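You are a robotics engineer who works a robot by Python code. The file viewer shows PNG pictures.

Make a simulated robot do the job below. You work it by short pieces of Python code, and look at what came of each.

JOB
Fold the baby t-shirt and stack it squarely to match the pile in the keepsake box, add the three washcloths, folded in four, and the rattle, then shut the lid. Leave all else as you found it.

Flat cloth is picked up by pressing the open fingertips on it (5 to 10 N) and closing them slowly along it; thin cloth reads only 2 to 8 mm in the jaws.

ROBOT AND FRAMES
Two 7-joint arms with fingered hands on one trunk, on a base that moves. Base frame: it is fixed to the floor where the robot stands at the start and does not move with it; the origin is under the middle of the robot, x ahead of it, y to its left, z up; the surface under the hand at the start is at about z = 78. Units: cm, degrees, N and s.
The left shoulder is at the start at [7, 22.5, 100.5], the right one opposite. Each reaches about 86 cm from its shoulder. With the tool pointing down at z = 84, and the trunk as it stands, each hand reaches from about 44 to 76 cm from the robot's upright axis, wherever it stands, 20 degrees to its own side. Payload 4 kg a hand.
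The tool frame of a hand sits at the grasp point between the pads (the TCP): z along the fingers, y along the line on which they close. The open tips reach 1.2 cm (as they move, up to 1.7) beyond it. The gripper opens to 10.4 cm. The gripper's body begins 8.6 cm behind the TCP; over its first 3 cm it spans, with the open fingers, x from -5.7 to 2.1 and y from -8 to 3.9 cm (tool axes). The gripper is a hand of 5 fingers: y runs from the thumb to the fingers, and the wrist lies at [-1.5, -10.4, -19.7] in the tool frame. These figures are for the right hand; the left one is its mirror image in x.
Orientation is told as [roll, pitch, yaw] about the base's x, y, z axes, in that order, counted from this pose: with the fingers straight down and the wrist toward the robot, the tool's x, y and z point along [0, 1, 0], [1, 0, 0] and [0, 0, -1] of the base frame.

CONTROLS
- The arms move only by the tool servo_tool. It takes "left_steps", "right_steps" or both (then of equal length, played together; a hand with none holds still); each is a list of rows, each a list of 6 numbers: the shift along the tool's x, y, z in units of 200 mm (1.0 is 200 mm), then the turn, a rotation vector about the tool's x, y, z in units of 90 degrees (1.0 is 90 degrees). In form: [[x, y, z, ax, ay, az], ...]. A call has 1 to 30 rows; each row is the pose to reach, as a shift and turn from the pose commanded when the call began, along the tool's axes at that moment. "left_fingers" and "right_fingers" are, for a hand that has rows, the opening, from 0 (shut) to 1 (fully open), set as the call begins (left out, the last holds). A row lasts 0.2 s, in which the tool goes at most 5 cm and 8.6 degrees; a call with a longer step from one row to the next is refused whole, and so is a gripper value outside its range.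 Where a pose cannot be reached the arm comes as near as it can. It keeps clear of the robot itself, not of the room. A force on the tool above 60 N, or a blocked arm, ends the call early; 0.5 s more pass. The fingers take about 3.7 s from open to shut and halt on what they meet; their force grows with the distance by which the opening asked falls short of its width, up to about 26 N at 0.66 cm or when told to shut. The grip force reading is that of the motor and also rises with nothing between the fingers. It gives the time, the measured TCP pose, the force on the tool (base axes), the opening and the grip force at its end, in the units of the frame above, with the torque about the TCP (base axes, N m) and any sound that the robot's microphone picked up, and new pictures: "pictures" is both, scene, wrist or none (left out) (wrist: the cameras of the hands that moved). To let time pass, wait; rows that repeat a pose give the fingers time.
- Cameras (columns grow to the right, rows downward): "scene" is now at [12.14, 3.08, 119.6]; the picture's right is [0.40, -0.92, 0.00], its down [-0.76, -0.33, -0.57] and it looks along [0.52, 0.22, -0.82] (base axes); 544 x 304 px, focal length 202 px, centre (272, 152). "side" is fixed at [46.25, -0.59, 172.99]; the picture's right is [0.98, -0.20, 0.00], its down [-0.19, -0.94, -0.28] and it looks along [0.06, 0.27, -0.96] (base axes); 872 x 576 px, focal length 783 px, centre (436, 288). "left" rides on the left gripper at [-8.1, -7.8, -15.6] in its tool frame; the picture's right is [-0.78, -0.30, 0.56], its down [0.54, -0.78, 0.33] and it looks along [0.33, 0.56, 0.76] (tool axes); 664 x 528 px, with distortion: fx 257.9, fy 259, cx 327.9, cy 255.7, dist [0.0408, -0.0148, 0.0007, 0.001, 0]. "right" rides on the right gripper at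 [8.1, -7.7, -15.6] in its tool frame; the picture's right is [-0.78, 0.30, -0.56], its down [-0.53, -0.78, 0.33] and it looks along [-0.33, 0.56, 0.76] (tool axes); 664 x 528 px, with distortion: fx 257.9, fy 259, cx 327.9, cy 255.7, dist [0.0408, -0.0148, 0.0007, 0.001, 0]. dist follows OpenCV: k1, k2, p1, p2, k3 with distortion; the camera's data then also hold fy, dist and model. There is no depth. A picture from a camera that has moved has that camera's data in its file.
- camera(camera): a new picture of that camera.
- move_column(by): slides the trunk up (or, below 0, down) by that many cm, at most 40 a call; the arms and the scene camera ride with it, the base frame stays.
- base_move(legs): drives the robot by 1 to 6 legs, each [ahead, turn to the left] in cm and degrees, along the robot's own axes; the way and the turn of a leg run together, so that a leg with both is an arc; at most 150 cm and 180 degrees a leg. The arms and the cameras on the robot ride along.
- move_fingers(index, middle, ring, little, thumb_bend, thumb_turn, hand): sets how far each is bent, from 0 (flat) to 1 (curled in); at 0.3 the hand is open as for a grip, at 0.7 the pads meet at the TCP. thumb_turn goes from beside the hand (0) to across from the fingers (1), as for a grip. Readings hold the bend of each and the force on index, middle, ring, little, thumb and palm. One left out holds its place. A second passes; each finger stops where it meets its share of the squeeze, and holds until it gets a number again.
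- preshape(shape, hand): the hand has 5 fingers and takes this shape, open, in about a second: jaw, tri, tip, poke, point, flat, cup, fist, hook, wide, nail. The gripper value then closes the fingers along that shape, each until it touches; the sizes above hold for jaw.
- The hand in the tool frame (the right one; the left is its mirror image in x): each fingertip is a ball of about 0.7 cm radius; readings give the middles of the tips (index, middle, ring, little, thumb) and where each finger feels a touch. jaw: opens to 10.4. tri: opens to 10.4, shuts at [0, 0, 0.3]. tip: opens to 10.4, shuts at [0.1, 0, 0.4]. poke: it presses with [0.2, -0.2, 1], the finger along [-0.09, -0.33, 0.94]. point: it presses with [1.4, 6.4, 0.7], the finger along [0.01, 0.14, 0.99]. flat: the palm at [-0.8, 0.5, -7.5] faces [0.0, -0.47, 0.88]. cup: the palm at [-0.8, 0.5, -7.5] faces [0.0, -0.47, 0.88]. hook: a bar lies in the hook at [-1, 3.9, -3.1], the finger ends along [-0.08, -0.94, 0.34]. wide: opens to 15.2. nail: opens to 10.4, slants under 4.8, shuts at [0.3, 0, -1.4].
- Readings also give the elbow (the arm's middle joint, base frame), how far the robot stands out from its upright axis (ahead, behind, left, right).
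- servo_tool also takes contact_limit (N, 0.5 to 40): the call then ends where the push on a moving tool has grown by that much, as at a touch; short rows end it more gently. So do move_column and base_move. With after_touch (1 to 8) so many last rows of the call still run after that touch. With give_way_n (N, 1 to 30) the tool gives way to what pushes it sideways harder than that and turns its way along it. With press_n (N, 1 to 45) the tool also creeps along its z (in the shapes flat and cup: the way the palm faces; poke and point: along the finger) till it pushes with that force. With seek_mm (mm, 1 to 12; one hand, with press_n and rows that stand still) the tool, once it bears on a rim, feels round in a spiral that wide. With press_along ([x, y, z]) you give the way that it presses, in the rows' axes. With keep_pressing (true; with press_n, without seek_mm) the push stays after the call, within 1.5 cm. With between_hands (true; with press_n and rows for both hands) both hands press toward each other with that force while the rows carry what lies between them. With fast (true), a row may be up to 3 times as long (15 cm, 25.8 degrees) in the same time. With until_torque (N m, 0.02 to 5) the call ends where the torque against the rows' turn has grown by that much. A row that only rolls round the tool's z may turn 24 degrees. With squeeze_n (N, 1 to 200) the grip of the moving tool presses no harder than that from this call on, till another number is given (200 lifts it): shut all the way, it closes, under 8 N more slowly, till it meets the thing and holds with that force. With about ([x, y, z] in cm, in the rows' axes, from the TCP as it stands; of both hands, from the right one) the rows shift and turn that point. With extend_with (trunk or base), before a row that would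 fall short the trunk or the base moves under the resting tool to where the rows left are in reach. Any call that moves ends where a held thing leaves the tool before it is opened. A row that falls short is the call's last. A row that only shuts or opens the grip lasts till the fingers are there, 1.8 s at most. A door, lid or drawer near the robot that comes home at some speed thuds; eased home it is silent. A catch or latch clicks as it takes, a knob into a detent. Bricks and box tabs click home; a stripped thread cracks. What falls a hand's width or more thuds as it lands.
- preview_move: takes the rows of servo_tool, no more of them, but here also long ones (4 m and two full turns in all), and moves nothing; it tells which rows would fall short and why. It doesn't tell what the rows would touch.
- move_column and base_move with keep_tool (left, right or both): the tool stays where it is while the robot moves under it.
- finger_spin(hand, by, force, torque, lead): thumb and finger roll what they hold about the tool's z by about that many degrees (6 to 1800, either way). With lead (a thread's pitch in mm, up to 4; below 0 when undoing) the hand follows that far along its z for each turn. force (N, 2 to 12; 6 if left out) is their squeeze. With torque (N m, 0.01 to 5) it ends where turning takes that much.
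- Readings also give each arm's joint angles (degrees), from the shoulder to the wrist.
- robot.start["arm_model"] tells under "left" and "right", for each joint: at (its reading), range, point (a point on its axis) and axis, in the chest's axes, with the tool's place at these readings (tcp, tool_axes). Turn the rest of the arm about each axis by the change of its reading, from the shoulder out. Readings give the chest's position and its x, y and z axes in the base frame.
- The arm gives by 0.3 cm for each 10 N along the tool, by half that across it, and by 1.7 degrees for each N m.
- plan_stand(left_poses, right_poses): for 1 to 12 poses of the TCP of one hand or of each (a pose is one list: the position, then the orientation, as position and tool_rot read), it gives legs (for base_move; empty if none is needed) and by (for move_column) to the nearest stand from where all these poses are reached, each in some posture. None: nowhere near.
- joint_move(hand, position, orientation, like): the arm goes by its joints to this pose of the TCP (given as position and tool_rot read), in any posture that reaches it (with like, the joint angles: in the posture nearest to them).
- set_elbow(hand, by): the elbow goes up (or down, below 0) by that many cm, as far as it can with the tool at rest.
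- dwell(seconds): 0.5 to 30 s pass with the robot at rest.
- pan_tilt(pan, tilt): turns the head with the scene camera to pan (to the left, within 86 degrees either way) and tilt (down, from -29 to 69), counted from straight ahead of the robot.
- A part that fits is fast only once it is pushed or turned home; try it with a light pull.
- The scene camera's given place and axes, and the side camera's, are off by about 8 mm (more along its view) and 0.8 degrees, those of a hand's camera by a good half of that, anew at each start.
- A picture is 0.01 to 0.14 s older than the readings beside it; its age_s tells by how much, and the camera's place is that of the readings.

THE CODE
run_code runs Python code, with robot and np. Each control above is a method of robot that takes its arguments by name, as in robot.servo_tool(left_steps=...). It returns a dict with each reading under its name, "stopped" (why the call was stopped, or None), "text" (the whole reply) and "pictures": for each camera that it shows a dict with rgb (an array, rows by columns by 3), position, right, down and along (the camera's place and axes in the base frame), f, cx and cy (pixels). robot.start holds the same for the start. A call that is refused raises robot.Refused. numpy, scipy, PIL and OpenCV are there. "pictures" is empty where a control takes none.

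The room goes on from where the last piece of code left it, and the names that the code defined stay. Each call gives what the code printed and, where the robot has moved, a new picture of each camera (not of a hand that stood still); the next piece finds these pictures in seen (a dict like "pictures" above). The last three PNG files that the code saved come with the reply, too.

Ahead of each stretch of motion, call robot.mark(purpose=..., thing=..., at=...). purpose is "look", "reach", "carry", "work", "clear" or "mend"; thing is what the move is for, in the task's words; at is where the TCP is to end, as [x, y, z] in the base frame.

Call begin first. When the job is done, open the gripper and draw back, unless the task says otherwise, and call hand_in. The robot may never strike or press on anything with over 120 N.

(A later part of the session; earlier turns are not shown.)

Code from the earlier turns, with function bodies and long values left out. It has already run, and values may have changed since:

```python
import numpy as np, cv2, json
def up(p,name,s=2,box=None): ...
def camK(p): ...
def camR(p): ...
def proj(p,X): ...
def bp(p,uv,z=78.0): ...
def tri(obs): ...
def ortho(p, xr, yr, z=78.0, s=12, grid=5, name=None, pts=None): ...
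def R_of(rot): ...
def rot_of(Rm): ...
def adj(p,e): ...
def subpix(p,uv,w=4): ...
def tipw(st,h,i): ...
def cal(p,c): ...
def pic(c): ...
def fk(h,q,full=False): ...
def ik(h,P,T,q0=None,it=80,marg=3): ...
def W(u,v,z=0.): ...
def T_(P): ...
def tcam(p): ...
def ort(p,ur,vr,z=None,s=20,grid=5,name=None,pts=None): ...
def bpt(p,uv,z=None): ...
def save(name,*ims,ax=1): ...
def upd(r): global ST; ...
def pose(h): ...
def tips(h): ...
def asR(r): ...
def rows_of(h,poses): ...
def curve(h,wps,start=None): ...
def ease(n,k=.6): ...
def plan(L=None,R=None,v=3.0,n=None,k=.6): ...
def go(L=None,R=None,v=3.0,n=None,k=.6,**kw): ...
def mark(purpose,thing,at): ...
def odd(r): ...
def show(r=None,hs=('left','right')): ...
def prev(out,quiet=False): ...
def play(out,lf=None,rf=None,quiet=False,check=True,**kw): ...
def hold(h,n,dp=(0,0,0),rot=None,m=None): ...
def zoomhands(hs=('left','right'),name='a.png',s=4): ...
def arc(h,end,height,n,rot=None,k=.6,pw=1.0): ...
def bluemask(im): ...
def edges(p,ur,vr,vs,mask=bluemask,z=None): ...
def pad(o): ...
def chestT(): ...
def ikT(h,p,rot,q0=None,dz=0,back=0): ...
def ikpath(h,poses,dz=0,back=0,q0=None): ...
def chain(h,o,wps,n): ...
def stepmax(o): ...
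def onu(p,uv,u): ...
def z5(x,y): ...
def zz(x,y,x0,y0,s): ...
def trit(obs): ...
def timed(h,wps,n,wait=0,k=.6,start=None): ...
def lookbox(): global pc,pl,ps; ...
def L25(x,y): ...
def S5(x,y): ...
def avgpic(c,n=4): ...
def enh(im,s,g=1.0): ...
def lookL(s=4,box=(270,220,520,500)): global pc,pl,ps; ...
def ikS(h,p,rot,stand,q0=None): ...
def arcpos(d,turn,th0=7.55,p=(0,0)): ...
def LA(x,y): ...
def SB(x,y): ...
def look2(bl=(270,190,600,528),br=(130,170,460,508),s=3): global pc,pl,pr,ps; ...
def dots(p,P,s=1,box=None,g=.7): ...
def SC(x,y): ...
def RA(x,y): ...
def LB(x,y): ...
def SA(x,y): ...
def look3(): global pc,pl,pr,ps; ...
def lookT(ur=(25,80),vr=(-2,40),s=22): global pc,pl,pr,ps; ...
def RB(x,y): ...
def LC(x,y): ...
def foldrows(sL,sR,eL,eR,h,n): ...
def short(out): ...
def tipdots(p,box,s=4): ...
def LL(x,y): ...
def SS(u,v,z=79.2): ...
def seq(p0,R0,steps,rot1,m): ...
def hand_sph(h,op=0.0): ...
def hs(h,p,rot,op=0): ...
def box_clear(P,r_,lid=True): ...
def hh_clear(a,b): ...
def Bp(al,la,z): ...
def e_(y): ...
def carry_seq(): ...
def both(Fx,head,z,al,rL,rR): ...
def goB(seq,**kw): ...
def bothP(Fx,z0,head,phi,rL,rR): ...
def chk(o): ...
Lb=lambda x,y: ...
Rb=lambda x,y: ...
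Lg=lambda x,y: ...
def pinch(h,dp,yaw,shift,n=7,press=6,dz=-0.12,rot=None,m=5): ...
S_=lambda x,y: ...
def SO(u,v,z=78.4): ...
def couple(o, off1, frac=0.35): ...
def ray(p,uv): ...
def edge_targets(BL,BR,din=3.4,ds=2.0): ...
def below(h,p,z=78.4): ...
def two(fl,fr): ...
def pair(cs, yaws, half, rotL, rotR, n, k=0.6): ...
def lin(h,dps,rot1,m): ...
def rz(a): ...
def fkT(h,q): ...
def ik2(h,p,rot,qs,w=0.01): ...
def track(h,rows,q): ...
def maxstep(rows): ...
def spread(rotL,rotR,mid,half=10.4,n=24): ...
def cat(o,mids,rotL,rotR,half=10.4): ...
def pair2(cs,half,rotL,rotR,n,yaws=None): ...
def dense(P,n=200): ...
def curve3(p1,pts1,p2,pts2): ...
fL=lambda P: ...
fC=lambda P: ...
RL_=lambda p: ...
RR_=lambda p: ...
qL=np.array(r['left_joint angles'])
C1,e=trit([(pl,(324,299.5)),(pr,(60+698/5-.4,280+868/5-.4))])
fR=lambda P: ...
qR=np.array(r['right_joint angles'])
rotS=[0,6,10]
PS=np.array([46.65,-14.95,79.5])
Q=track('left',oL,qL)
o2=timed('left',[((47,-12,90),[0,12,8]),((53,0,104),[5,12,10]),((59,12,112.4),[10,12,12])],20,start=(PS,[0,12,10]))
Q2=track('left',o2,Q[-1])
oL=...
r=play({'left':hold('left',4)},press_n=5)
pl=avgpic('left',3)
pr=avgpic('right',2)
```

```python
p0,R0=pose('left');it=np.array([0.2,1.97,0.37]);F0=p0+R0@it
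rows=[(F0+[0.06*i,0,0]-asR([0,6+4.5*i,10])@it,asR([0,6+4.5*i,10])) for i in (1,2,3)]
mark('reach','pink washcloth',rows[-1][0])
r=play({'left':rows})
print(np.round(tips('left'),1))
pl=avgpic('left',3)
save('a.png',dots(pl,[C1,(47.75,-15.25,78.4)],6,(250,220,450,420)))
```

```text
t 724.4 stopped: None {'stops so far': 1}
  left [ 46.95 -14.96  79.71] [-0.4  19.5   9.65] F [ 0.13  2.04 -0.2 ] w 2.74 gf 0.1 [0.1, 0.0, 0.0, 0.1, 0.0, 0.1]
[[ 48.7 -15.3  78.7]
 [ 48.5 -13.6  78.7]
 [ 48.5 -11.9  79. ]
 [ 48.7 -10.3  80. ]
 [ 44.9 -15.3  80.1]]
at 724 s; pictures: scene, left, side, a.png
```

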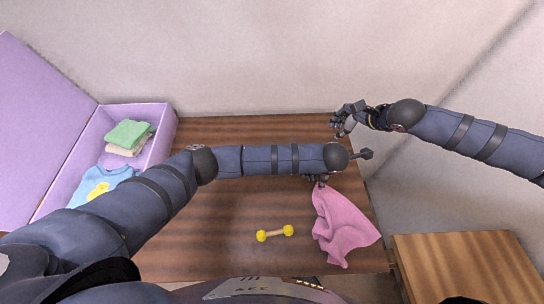

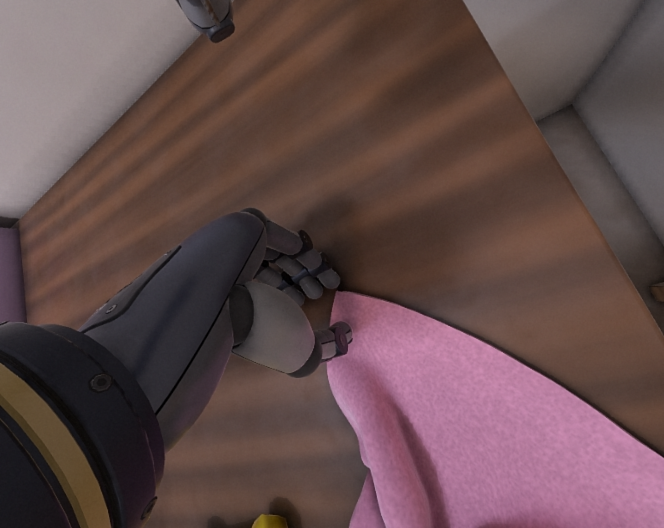

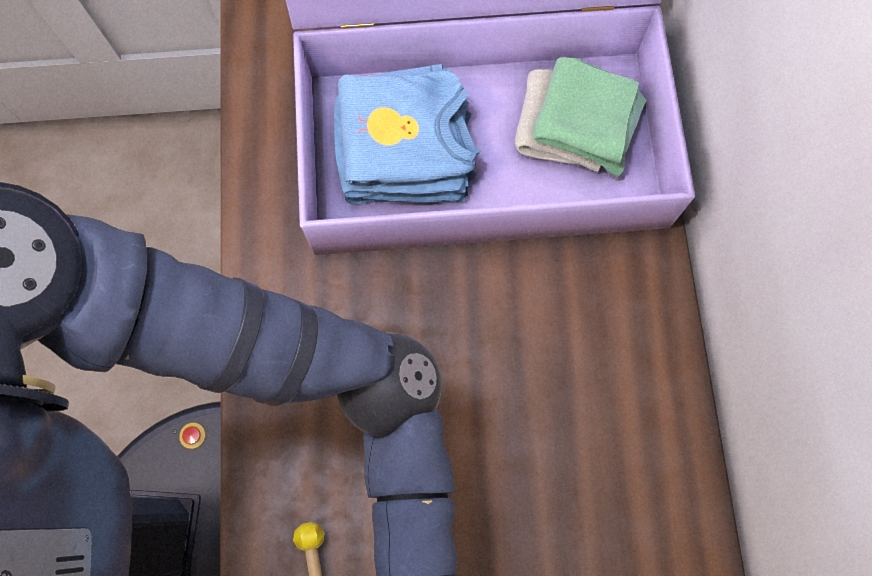

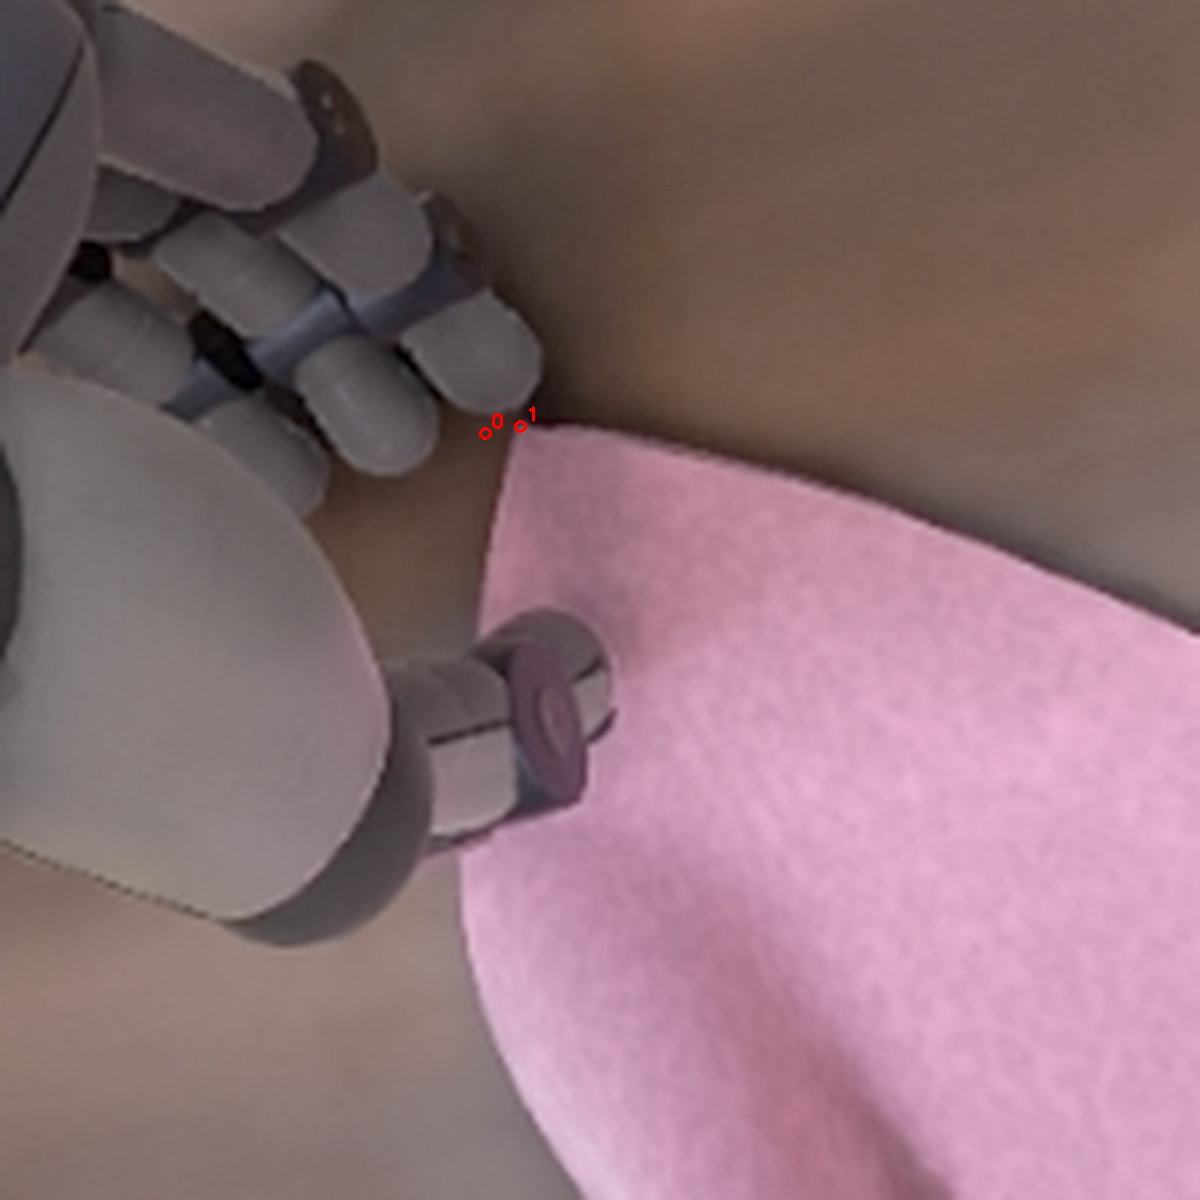

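```python
pc=avgpic('scene',8)
save('a.png',enh(pc['rgb'][170:250,295:365],14,.7),enh(pl['rgb'][270:528,280:480],4,.6))
```

```text
at 724 s; pictures: a.png
```

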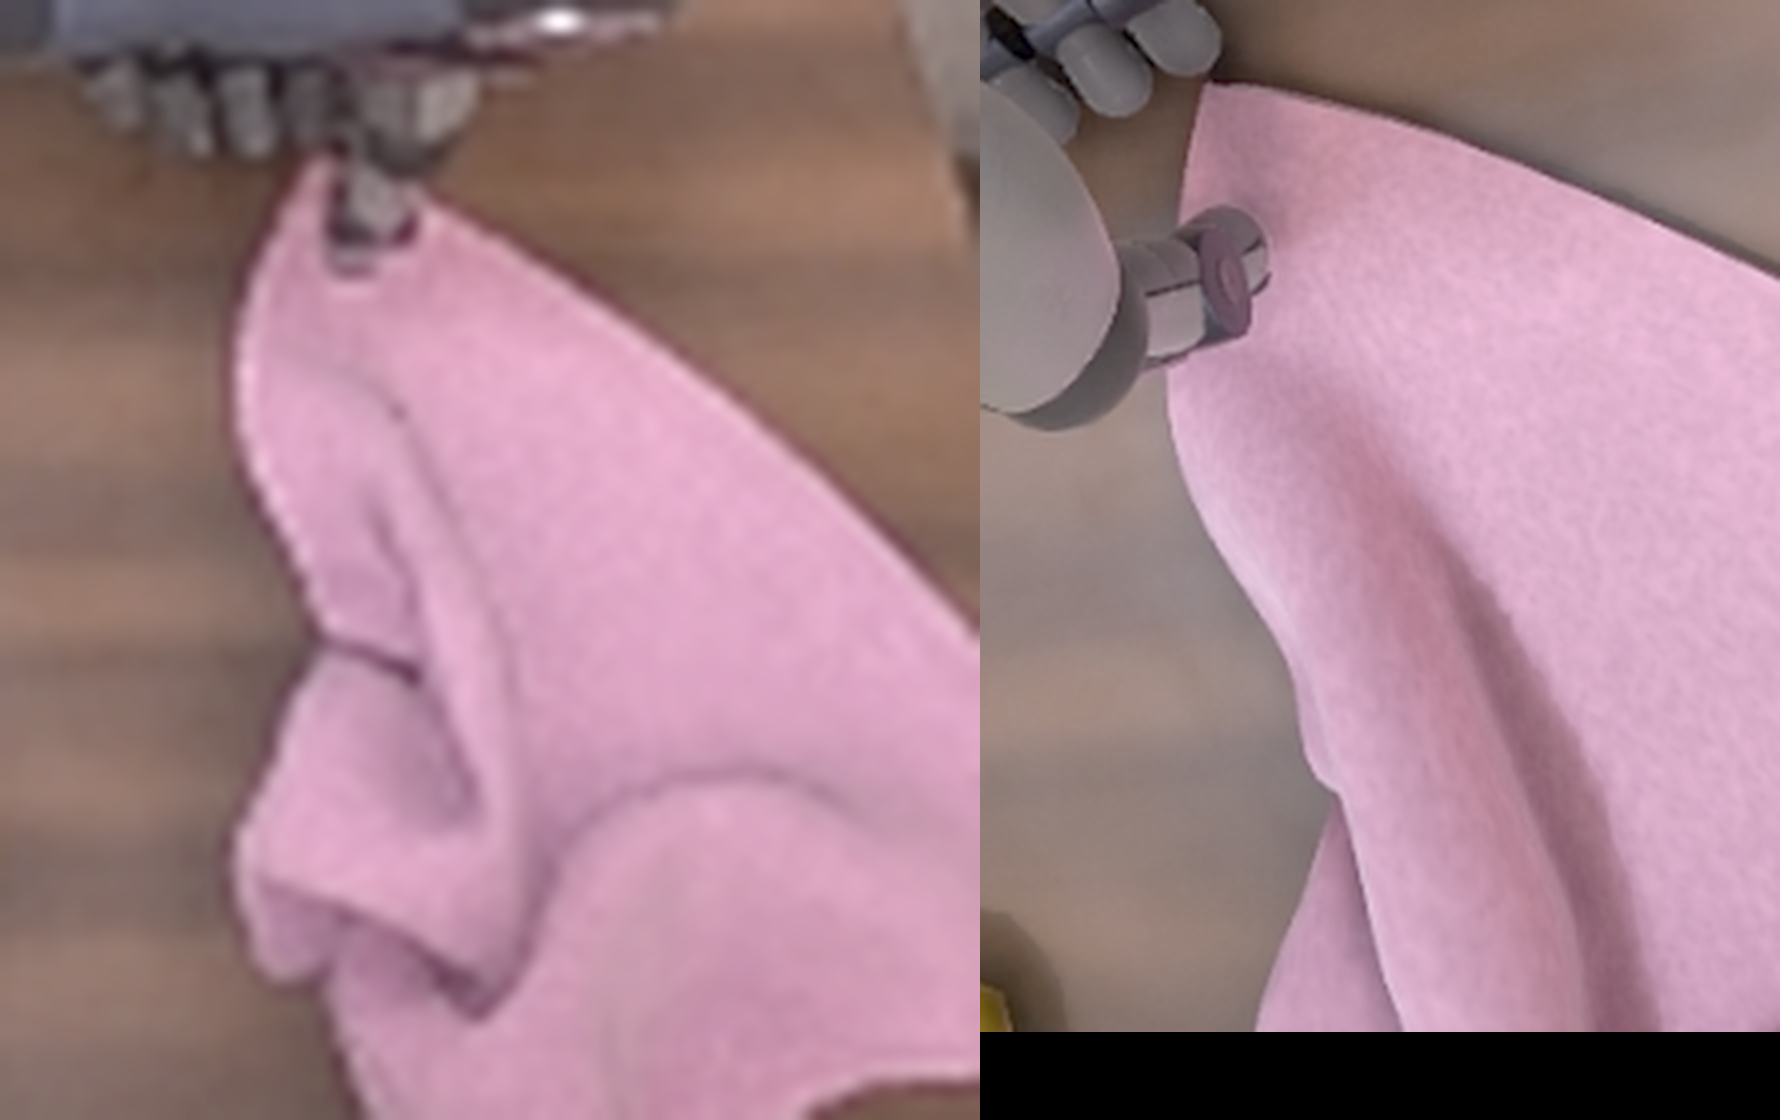

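```python
it2=np.array([0.2,2.55,0.37]);F1_=F0+[0.15,0,0.0]
rows=[]
for i,(pt,yy) in enumerate([(18,2.15),(14,2.35),(9,2.55),(5,2.55)]):
    Rm=asR([0,pt,10]);rows.append((F1_+[0,0,0.1]-Rm@np.array([0.2,yy,0.37]),Rm))
mark('reach','pink washcloth',rows[-1][0])
r=play({'left':rows},lf=0.36,quiet=True)
r=play({'left':hold('left',6)},press_n=8)
print(np.round(tips('left'),1))
ee=e_(10)
r=play({'left':hold('left',11,ee*-1.0+[0,0,-0.1],rot=[0,8,10],m=7)},lf=0)
pl=avgpic('left',3)
save('a.png',enh(pl['rgb'][220:420,250:450],6,.55))
```

```text
t 727.0 stopped: None {'stops so far': 1}
  left [ 46.25 -14.99  79.21] [ 0.    4.2  10.25] F [2.63 1.46 8.8 ] w 3.77 gf 0.0 [8.2, 0.1, 0.0, 0.1, 0.1, 0.1]
[[ 48.8 -15.1  78.6]
 [ 48.6 -13.4  78.6]
 [ 48.3 -11.7  79.1]
 [ 48.3 -10.3  80.2]
 [ 43.6 -15.5  79.1]]
t 729.6 stopped: None {'stops so far': 1}
  left [ 45.14 -15.33  79.1 ] [0.1  8.4  9.85] F [-0.22  2.39  6.9 ] w 0.0 gf 26.2 [3.9, 0.1, 0.0, 0.1, 0.0, 0.0]
at 730 s; pictures: scene, left, side, a.png
```

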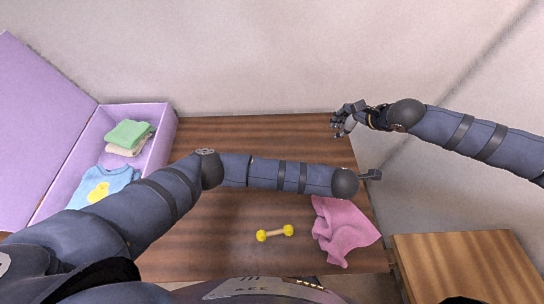

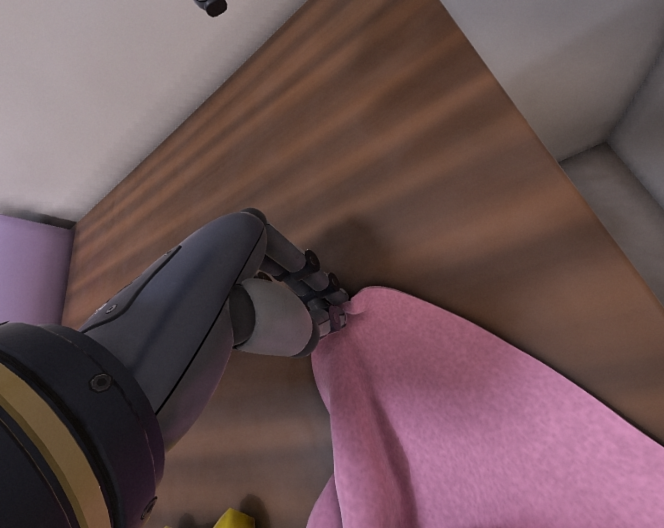

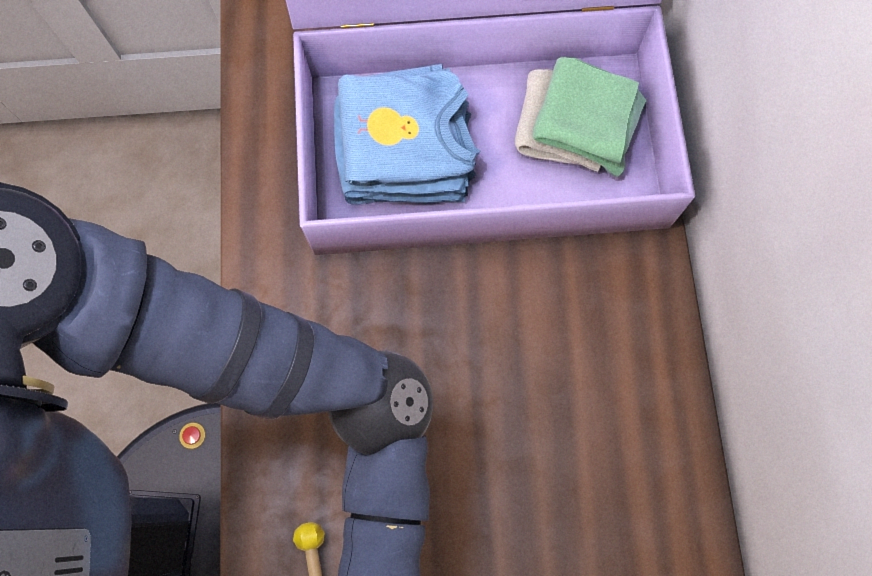

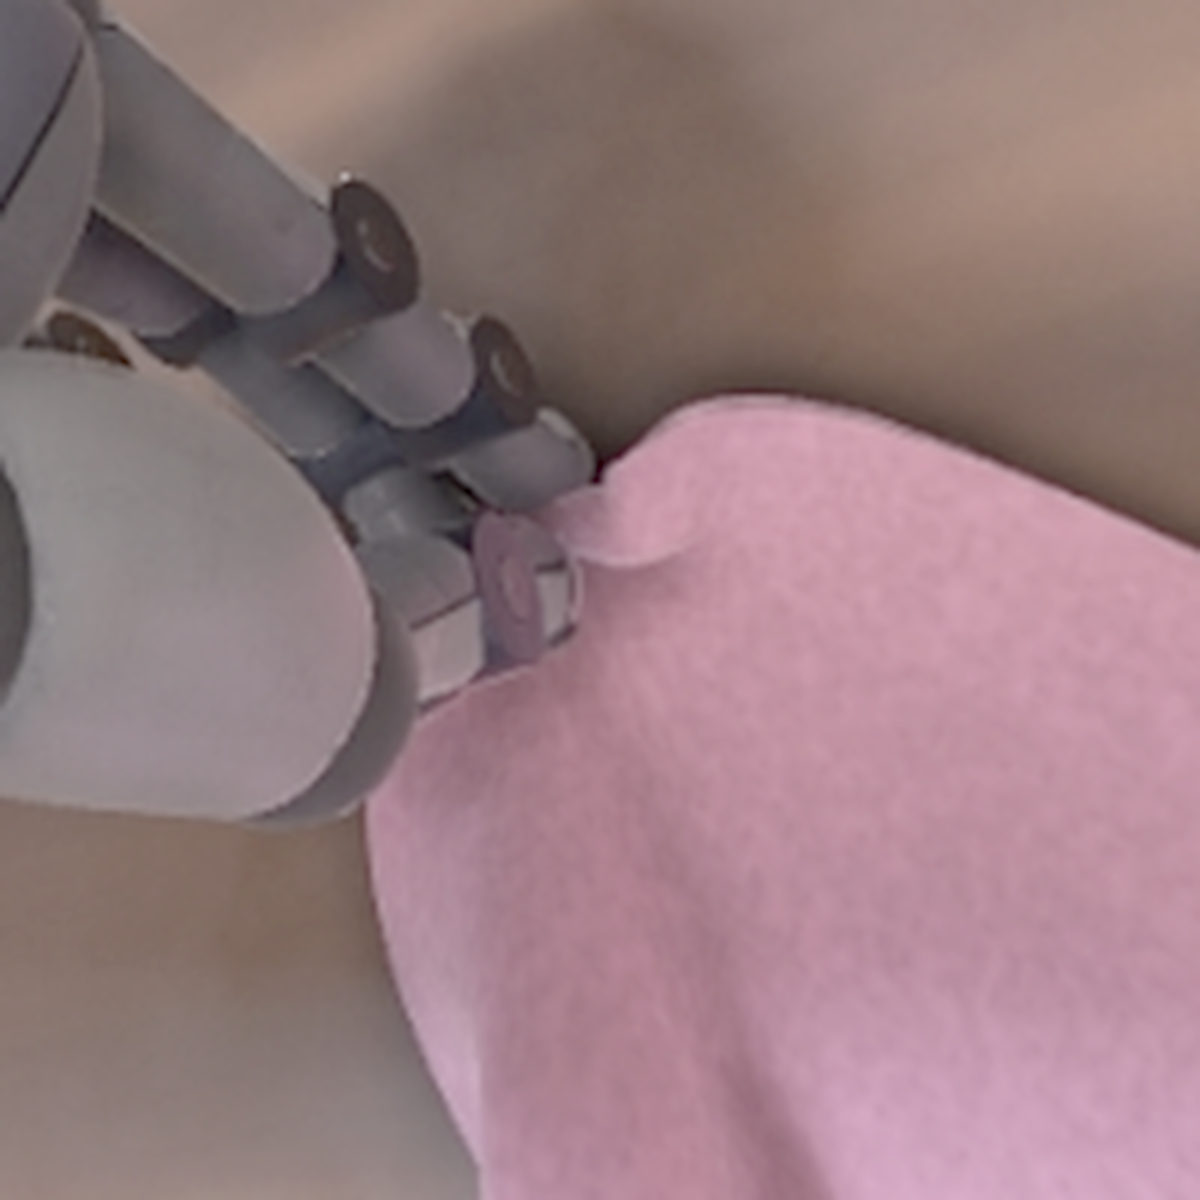

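```python
oL=timed('left',[((46,-15,84),[0,9,10]),((49,-11.5,92),[2,10,10]),((54,-3,102),[6,11,11]),((58,6,110),[9,12,12]),((59,11,112.4),[10,12,12])],24)
oR=timed('right',[((58,-24,92.5),[36,-1,-8]),((55,-21,94),[48,-3,-16]),((53.5,-10,94),[52,-3,-20])],24)
o=two(oL,oR);print(maxstep(oL),maxstep(oR),short(o));chk(o)
```

```text
(np.float64(0.7296099580286745), np.float64(2.5553442125583627)) (np.float64(2.740097427956652), np.float64(1.2950418820071536)) OK
hh 2.3 box [np.float64(14.9), np.float64(17.0)]
at 730 s; pictures: scene, side
```

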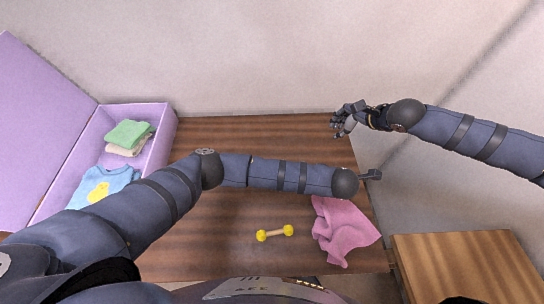

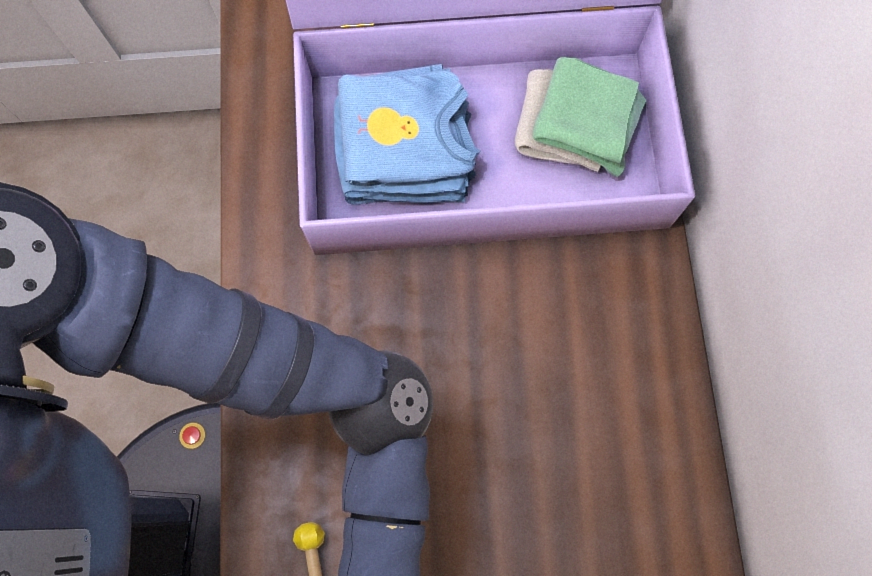

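```python
oL=timed('left',[((45.8,-14.5,84),[0,8,10]),((48.5,-10.5,92),[2,9,10]),((54,-2,102),[6,11,11]),((58,6,110),[9,12,12]),((59,11,112.4),[10,12,12])],25)
oR=timed('right',[((59,-25,92.5),[38,-1,-8]),((56,-22,94),[48,-3,-16]),((53.5,-11,94),[52,-3,-20])],25,k=0.3)
o=two(oL,oR);cl=[round(hh_clear(hs('left',a[0],rot_of(a[1])),hs('right',b[0],rot_of(b[1]))),1) for a,b in zip(oL,oR)];print(cl,short(o))
if min(cl)>2.0:
    mark('work','pink washcloth',(59,11,112.4))
    r=play(o,rf=0.22)
    print(r['left_joint angles'],r['right_joint angles'])
    pc=avgpic('scene',3);pl=pic('left');pr=pic('right');ps=pic('side')
    save('a.png',enh(pc['rgb'][40:220,160:360],6,.7))
    save('b.png',enh(pl['rgb'],1.5,.7),enh(pr['rgb'],1.5,.7))
```

```text
[np.float64(8.8), np.float64(8.3), np.float64(7.7), np.float64(7.4), np.float64(7.3), np.float64(6.4), np.float64(5.4), np.float64(5.0), np.float64(5.3), np.float64(5.7), np.float64(6.4), np.float64(7.5), np.float64(9.0), np.float64(10.8), np.float64(12.7), np.float64(14.4), np.float64(16.1), np.float64(17.7), np.float64(19.1), np.float64(20.3), np.float64(21.3), np.float64(22.0), np.float64(22.6), np.float64(23.0), np.float64(23.2)] OK
t 735.1 stopped: None {'stops so far': 1}
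  left [ 59.21  11.15 112.02] [10.4  12.4  11.85] F [ 1.2   1.57 -0.7 ] w 0.0 gf 25.9 [0.1, 0.0, 0.0, 0.0, 0.0, 0.0]
  right [ 53.56 -10.97  94.06] [ 52.1   -3.   -19.95] F [-0.4   0.75 -2.3 ] w 2.18 gf 0.0 [0.0, 0.0, 0.1, 0.0, 0.0, 0.1]
[107.7, 36.6, -92.6, 106.3, 80.5, -101.4, 81.9] [31.8, 52.5, -61.7, 126.1, 7.7, -41.5, 113.7]
at 736 s; pictures: scene, right, left, side, a.png, b.png
```

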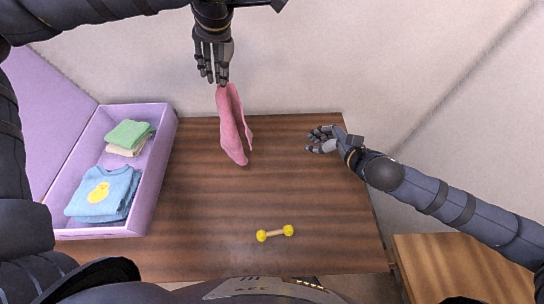

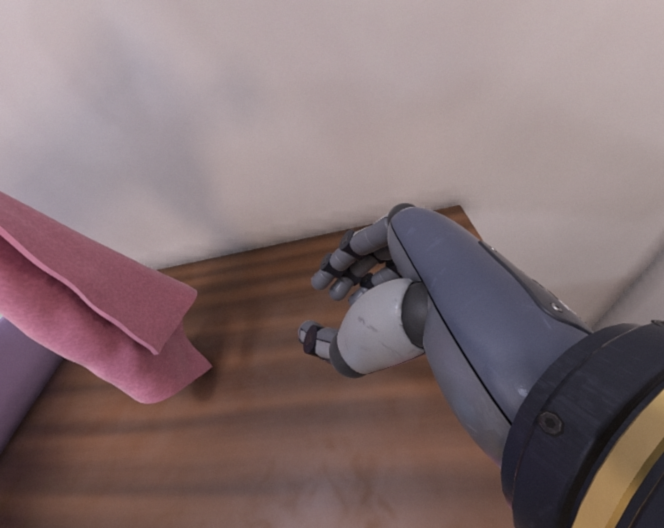

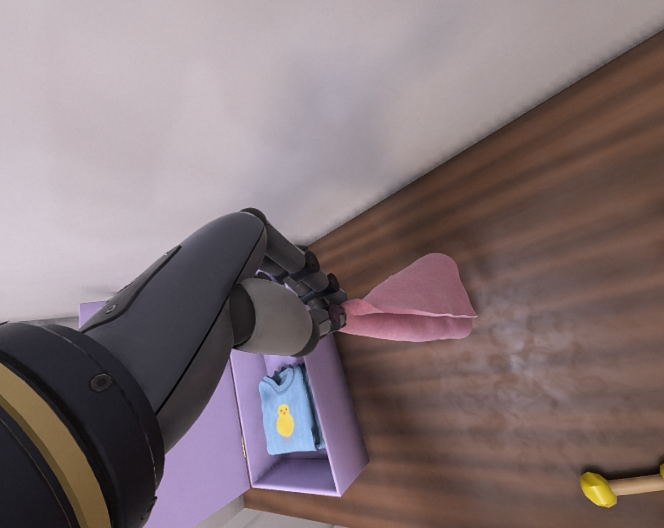

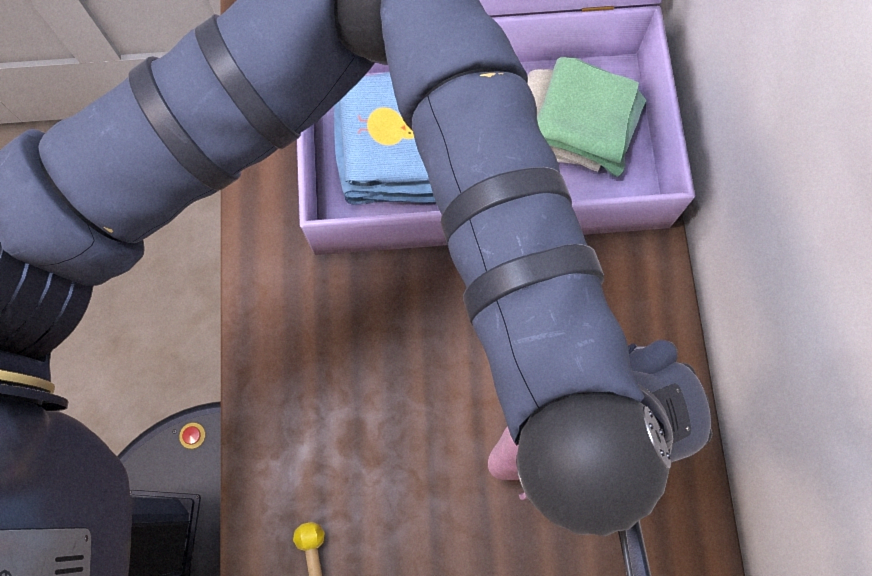

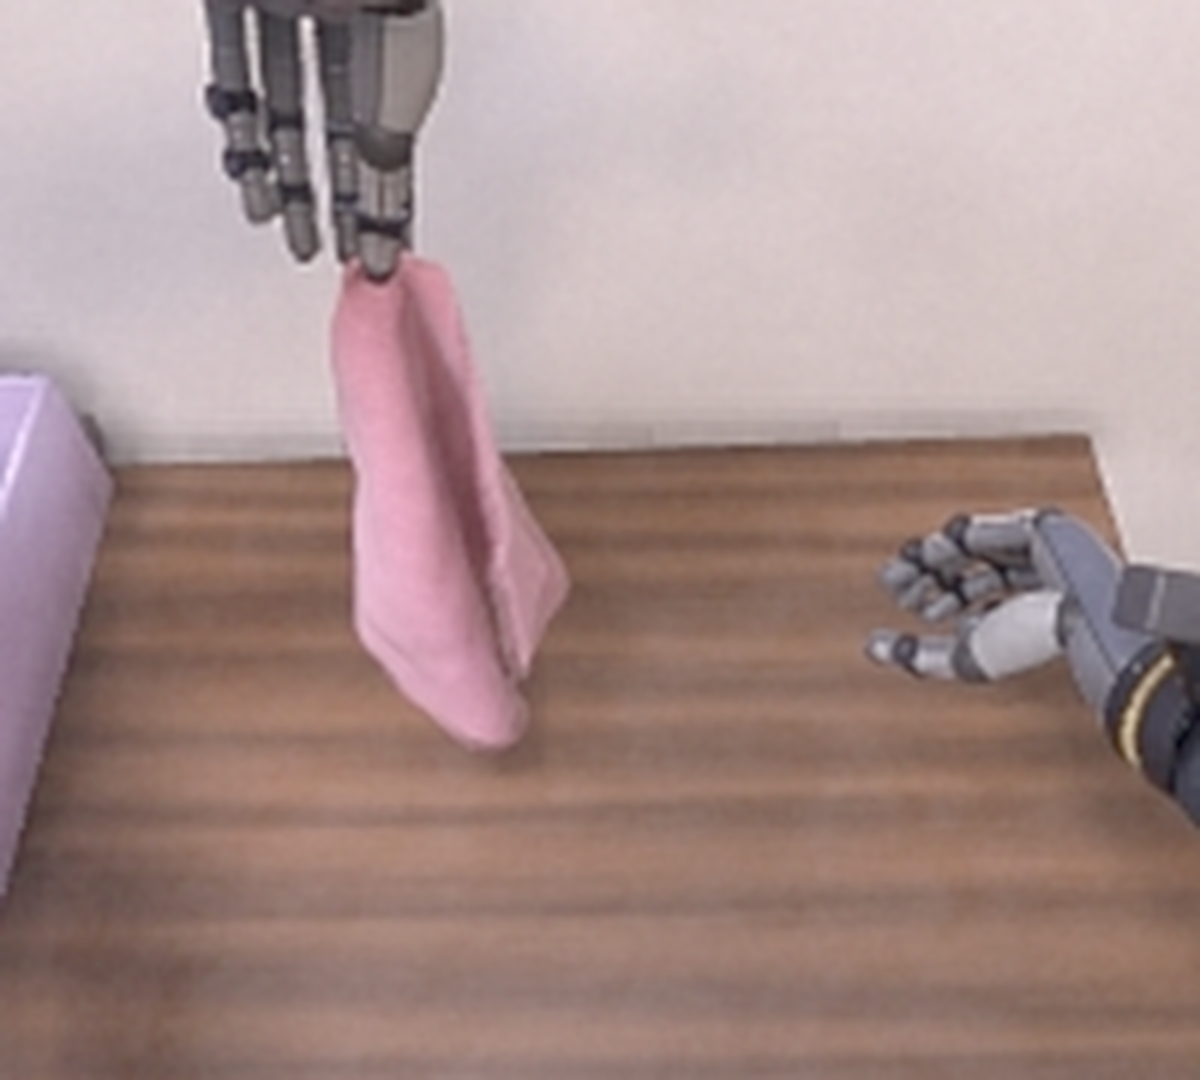

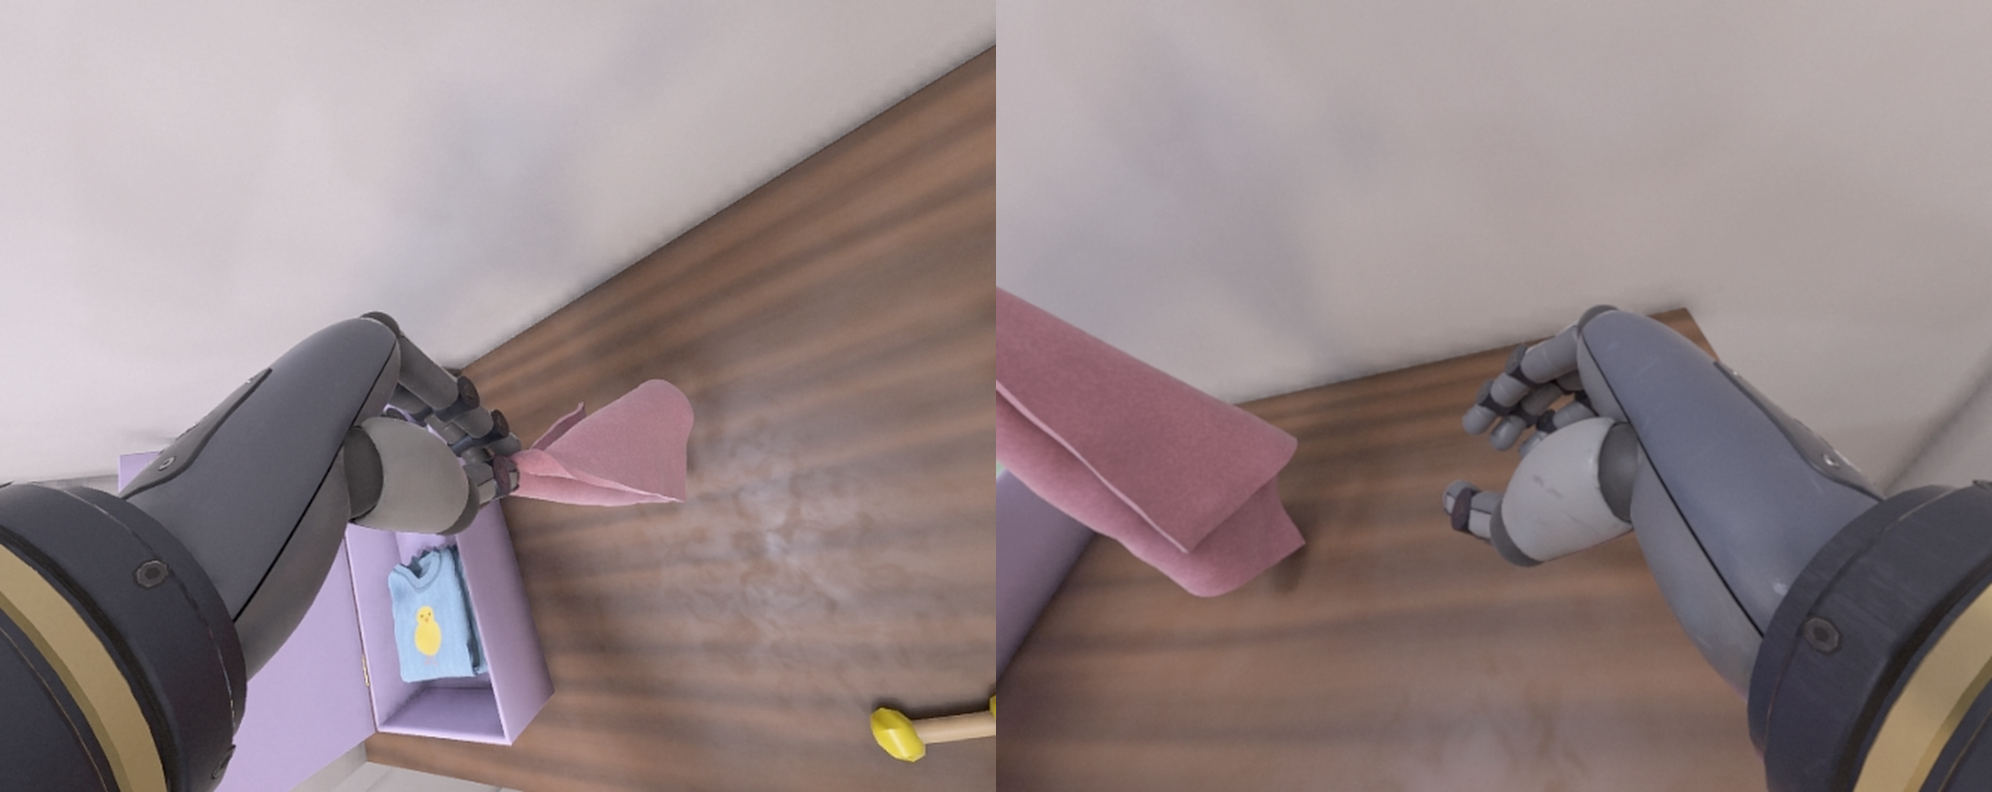

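```python
pc=avgpic('scene',3);pl=pic('left');pr=pic('right');ps=pic('side')
save('a.png',enh(pc['rgb'][70:180,200:280],10,.7),enh(ps['rgb'][400:540,460:580],6,.7))
save('b.png',enh(pl['rgb'][230:370,300:500],7,.7))
save('c.png',enh(pr['rgb'][170:430,0:260],5,.7))
```

```text
at 741 s; pictures: a.png, b.png, c.png
```

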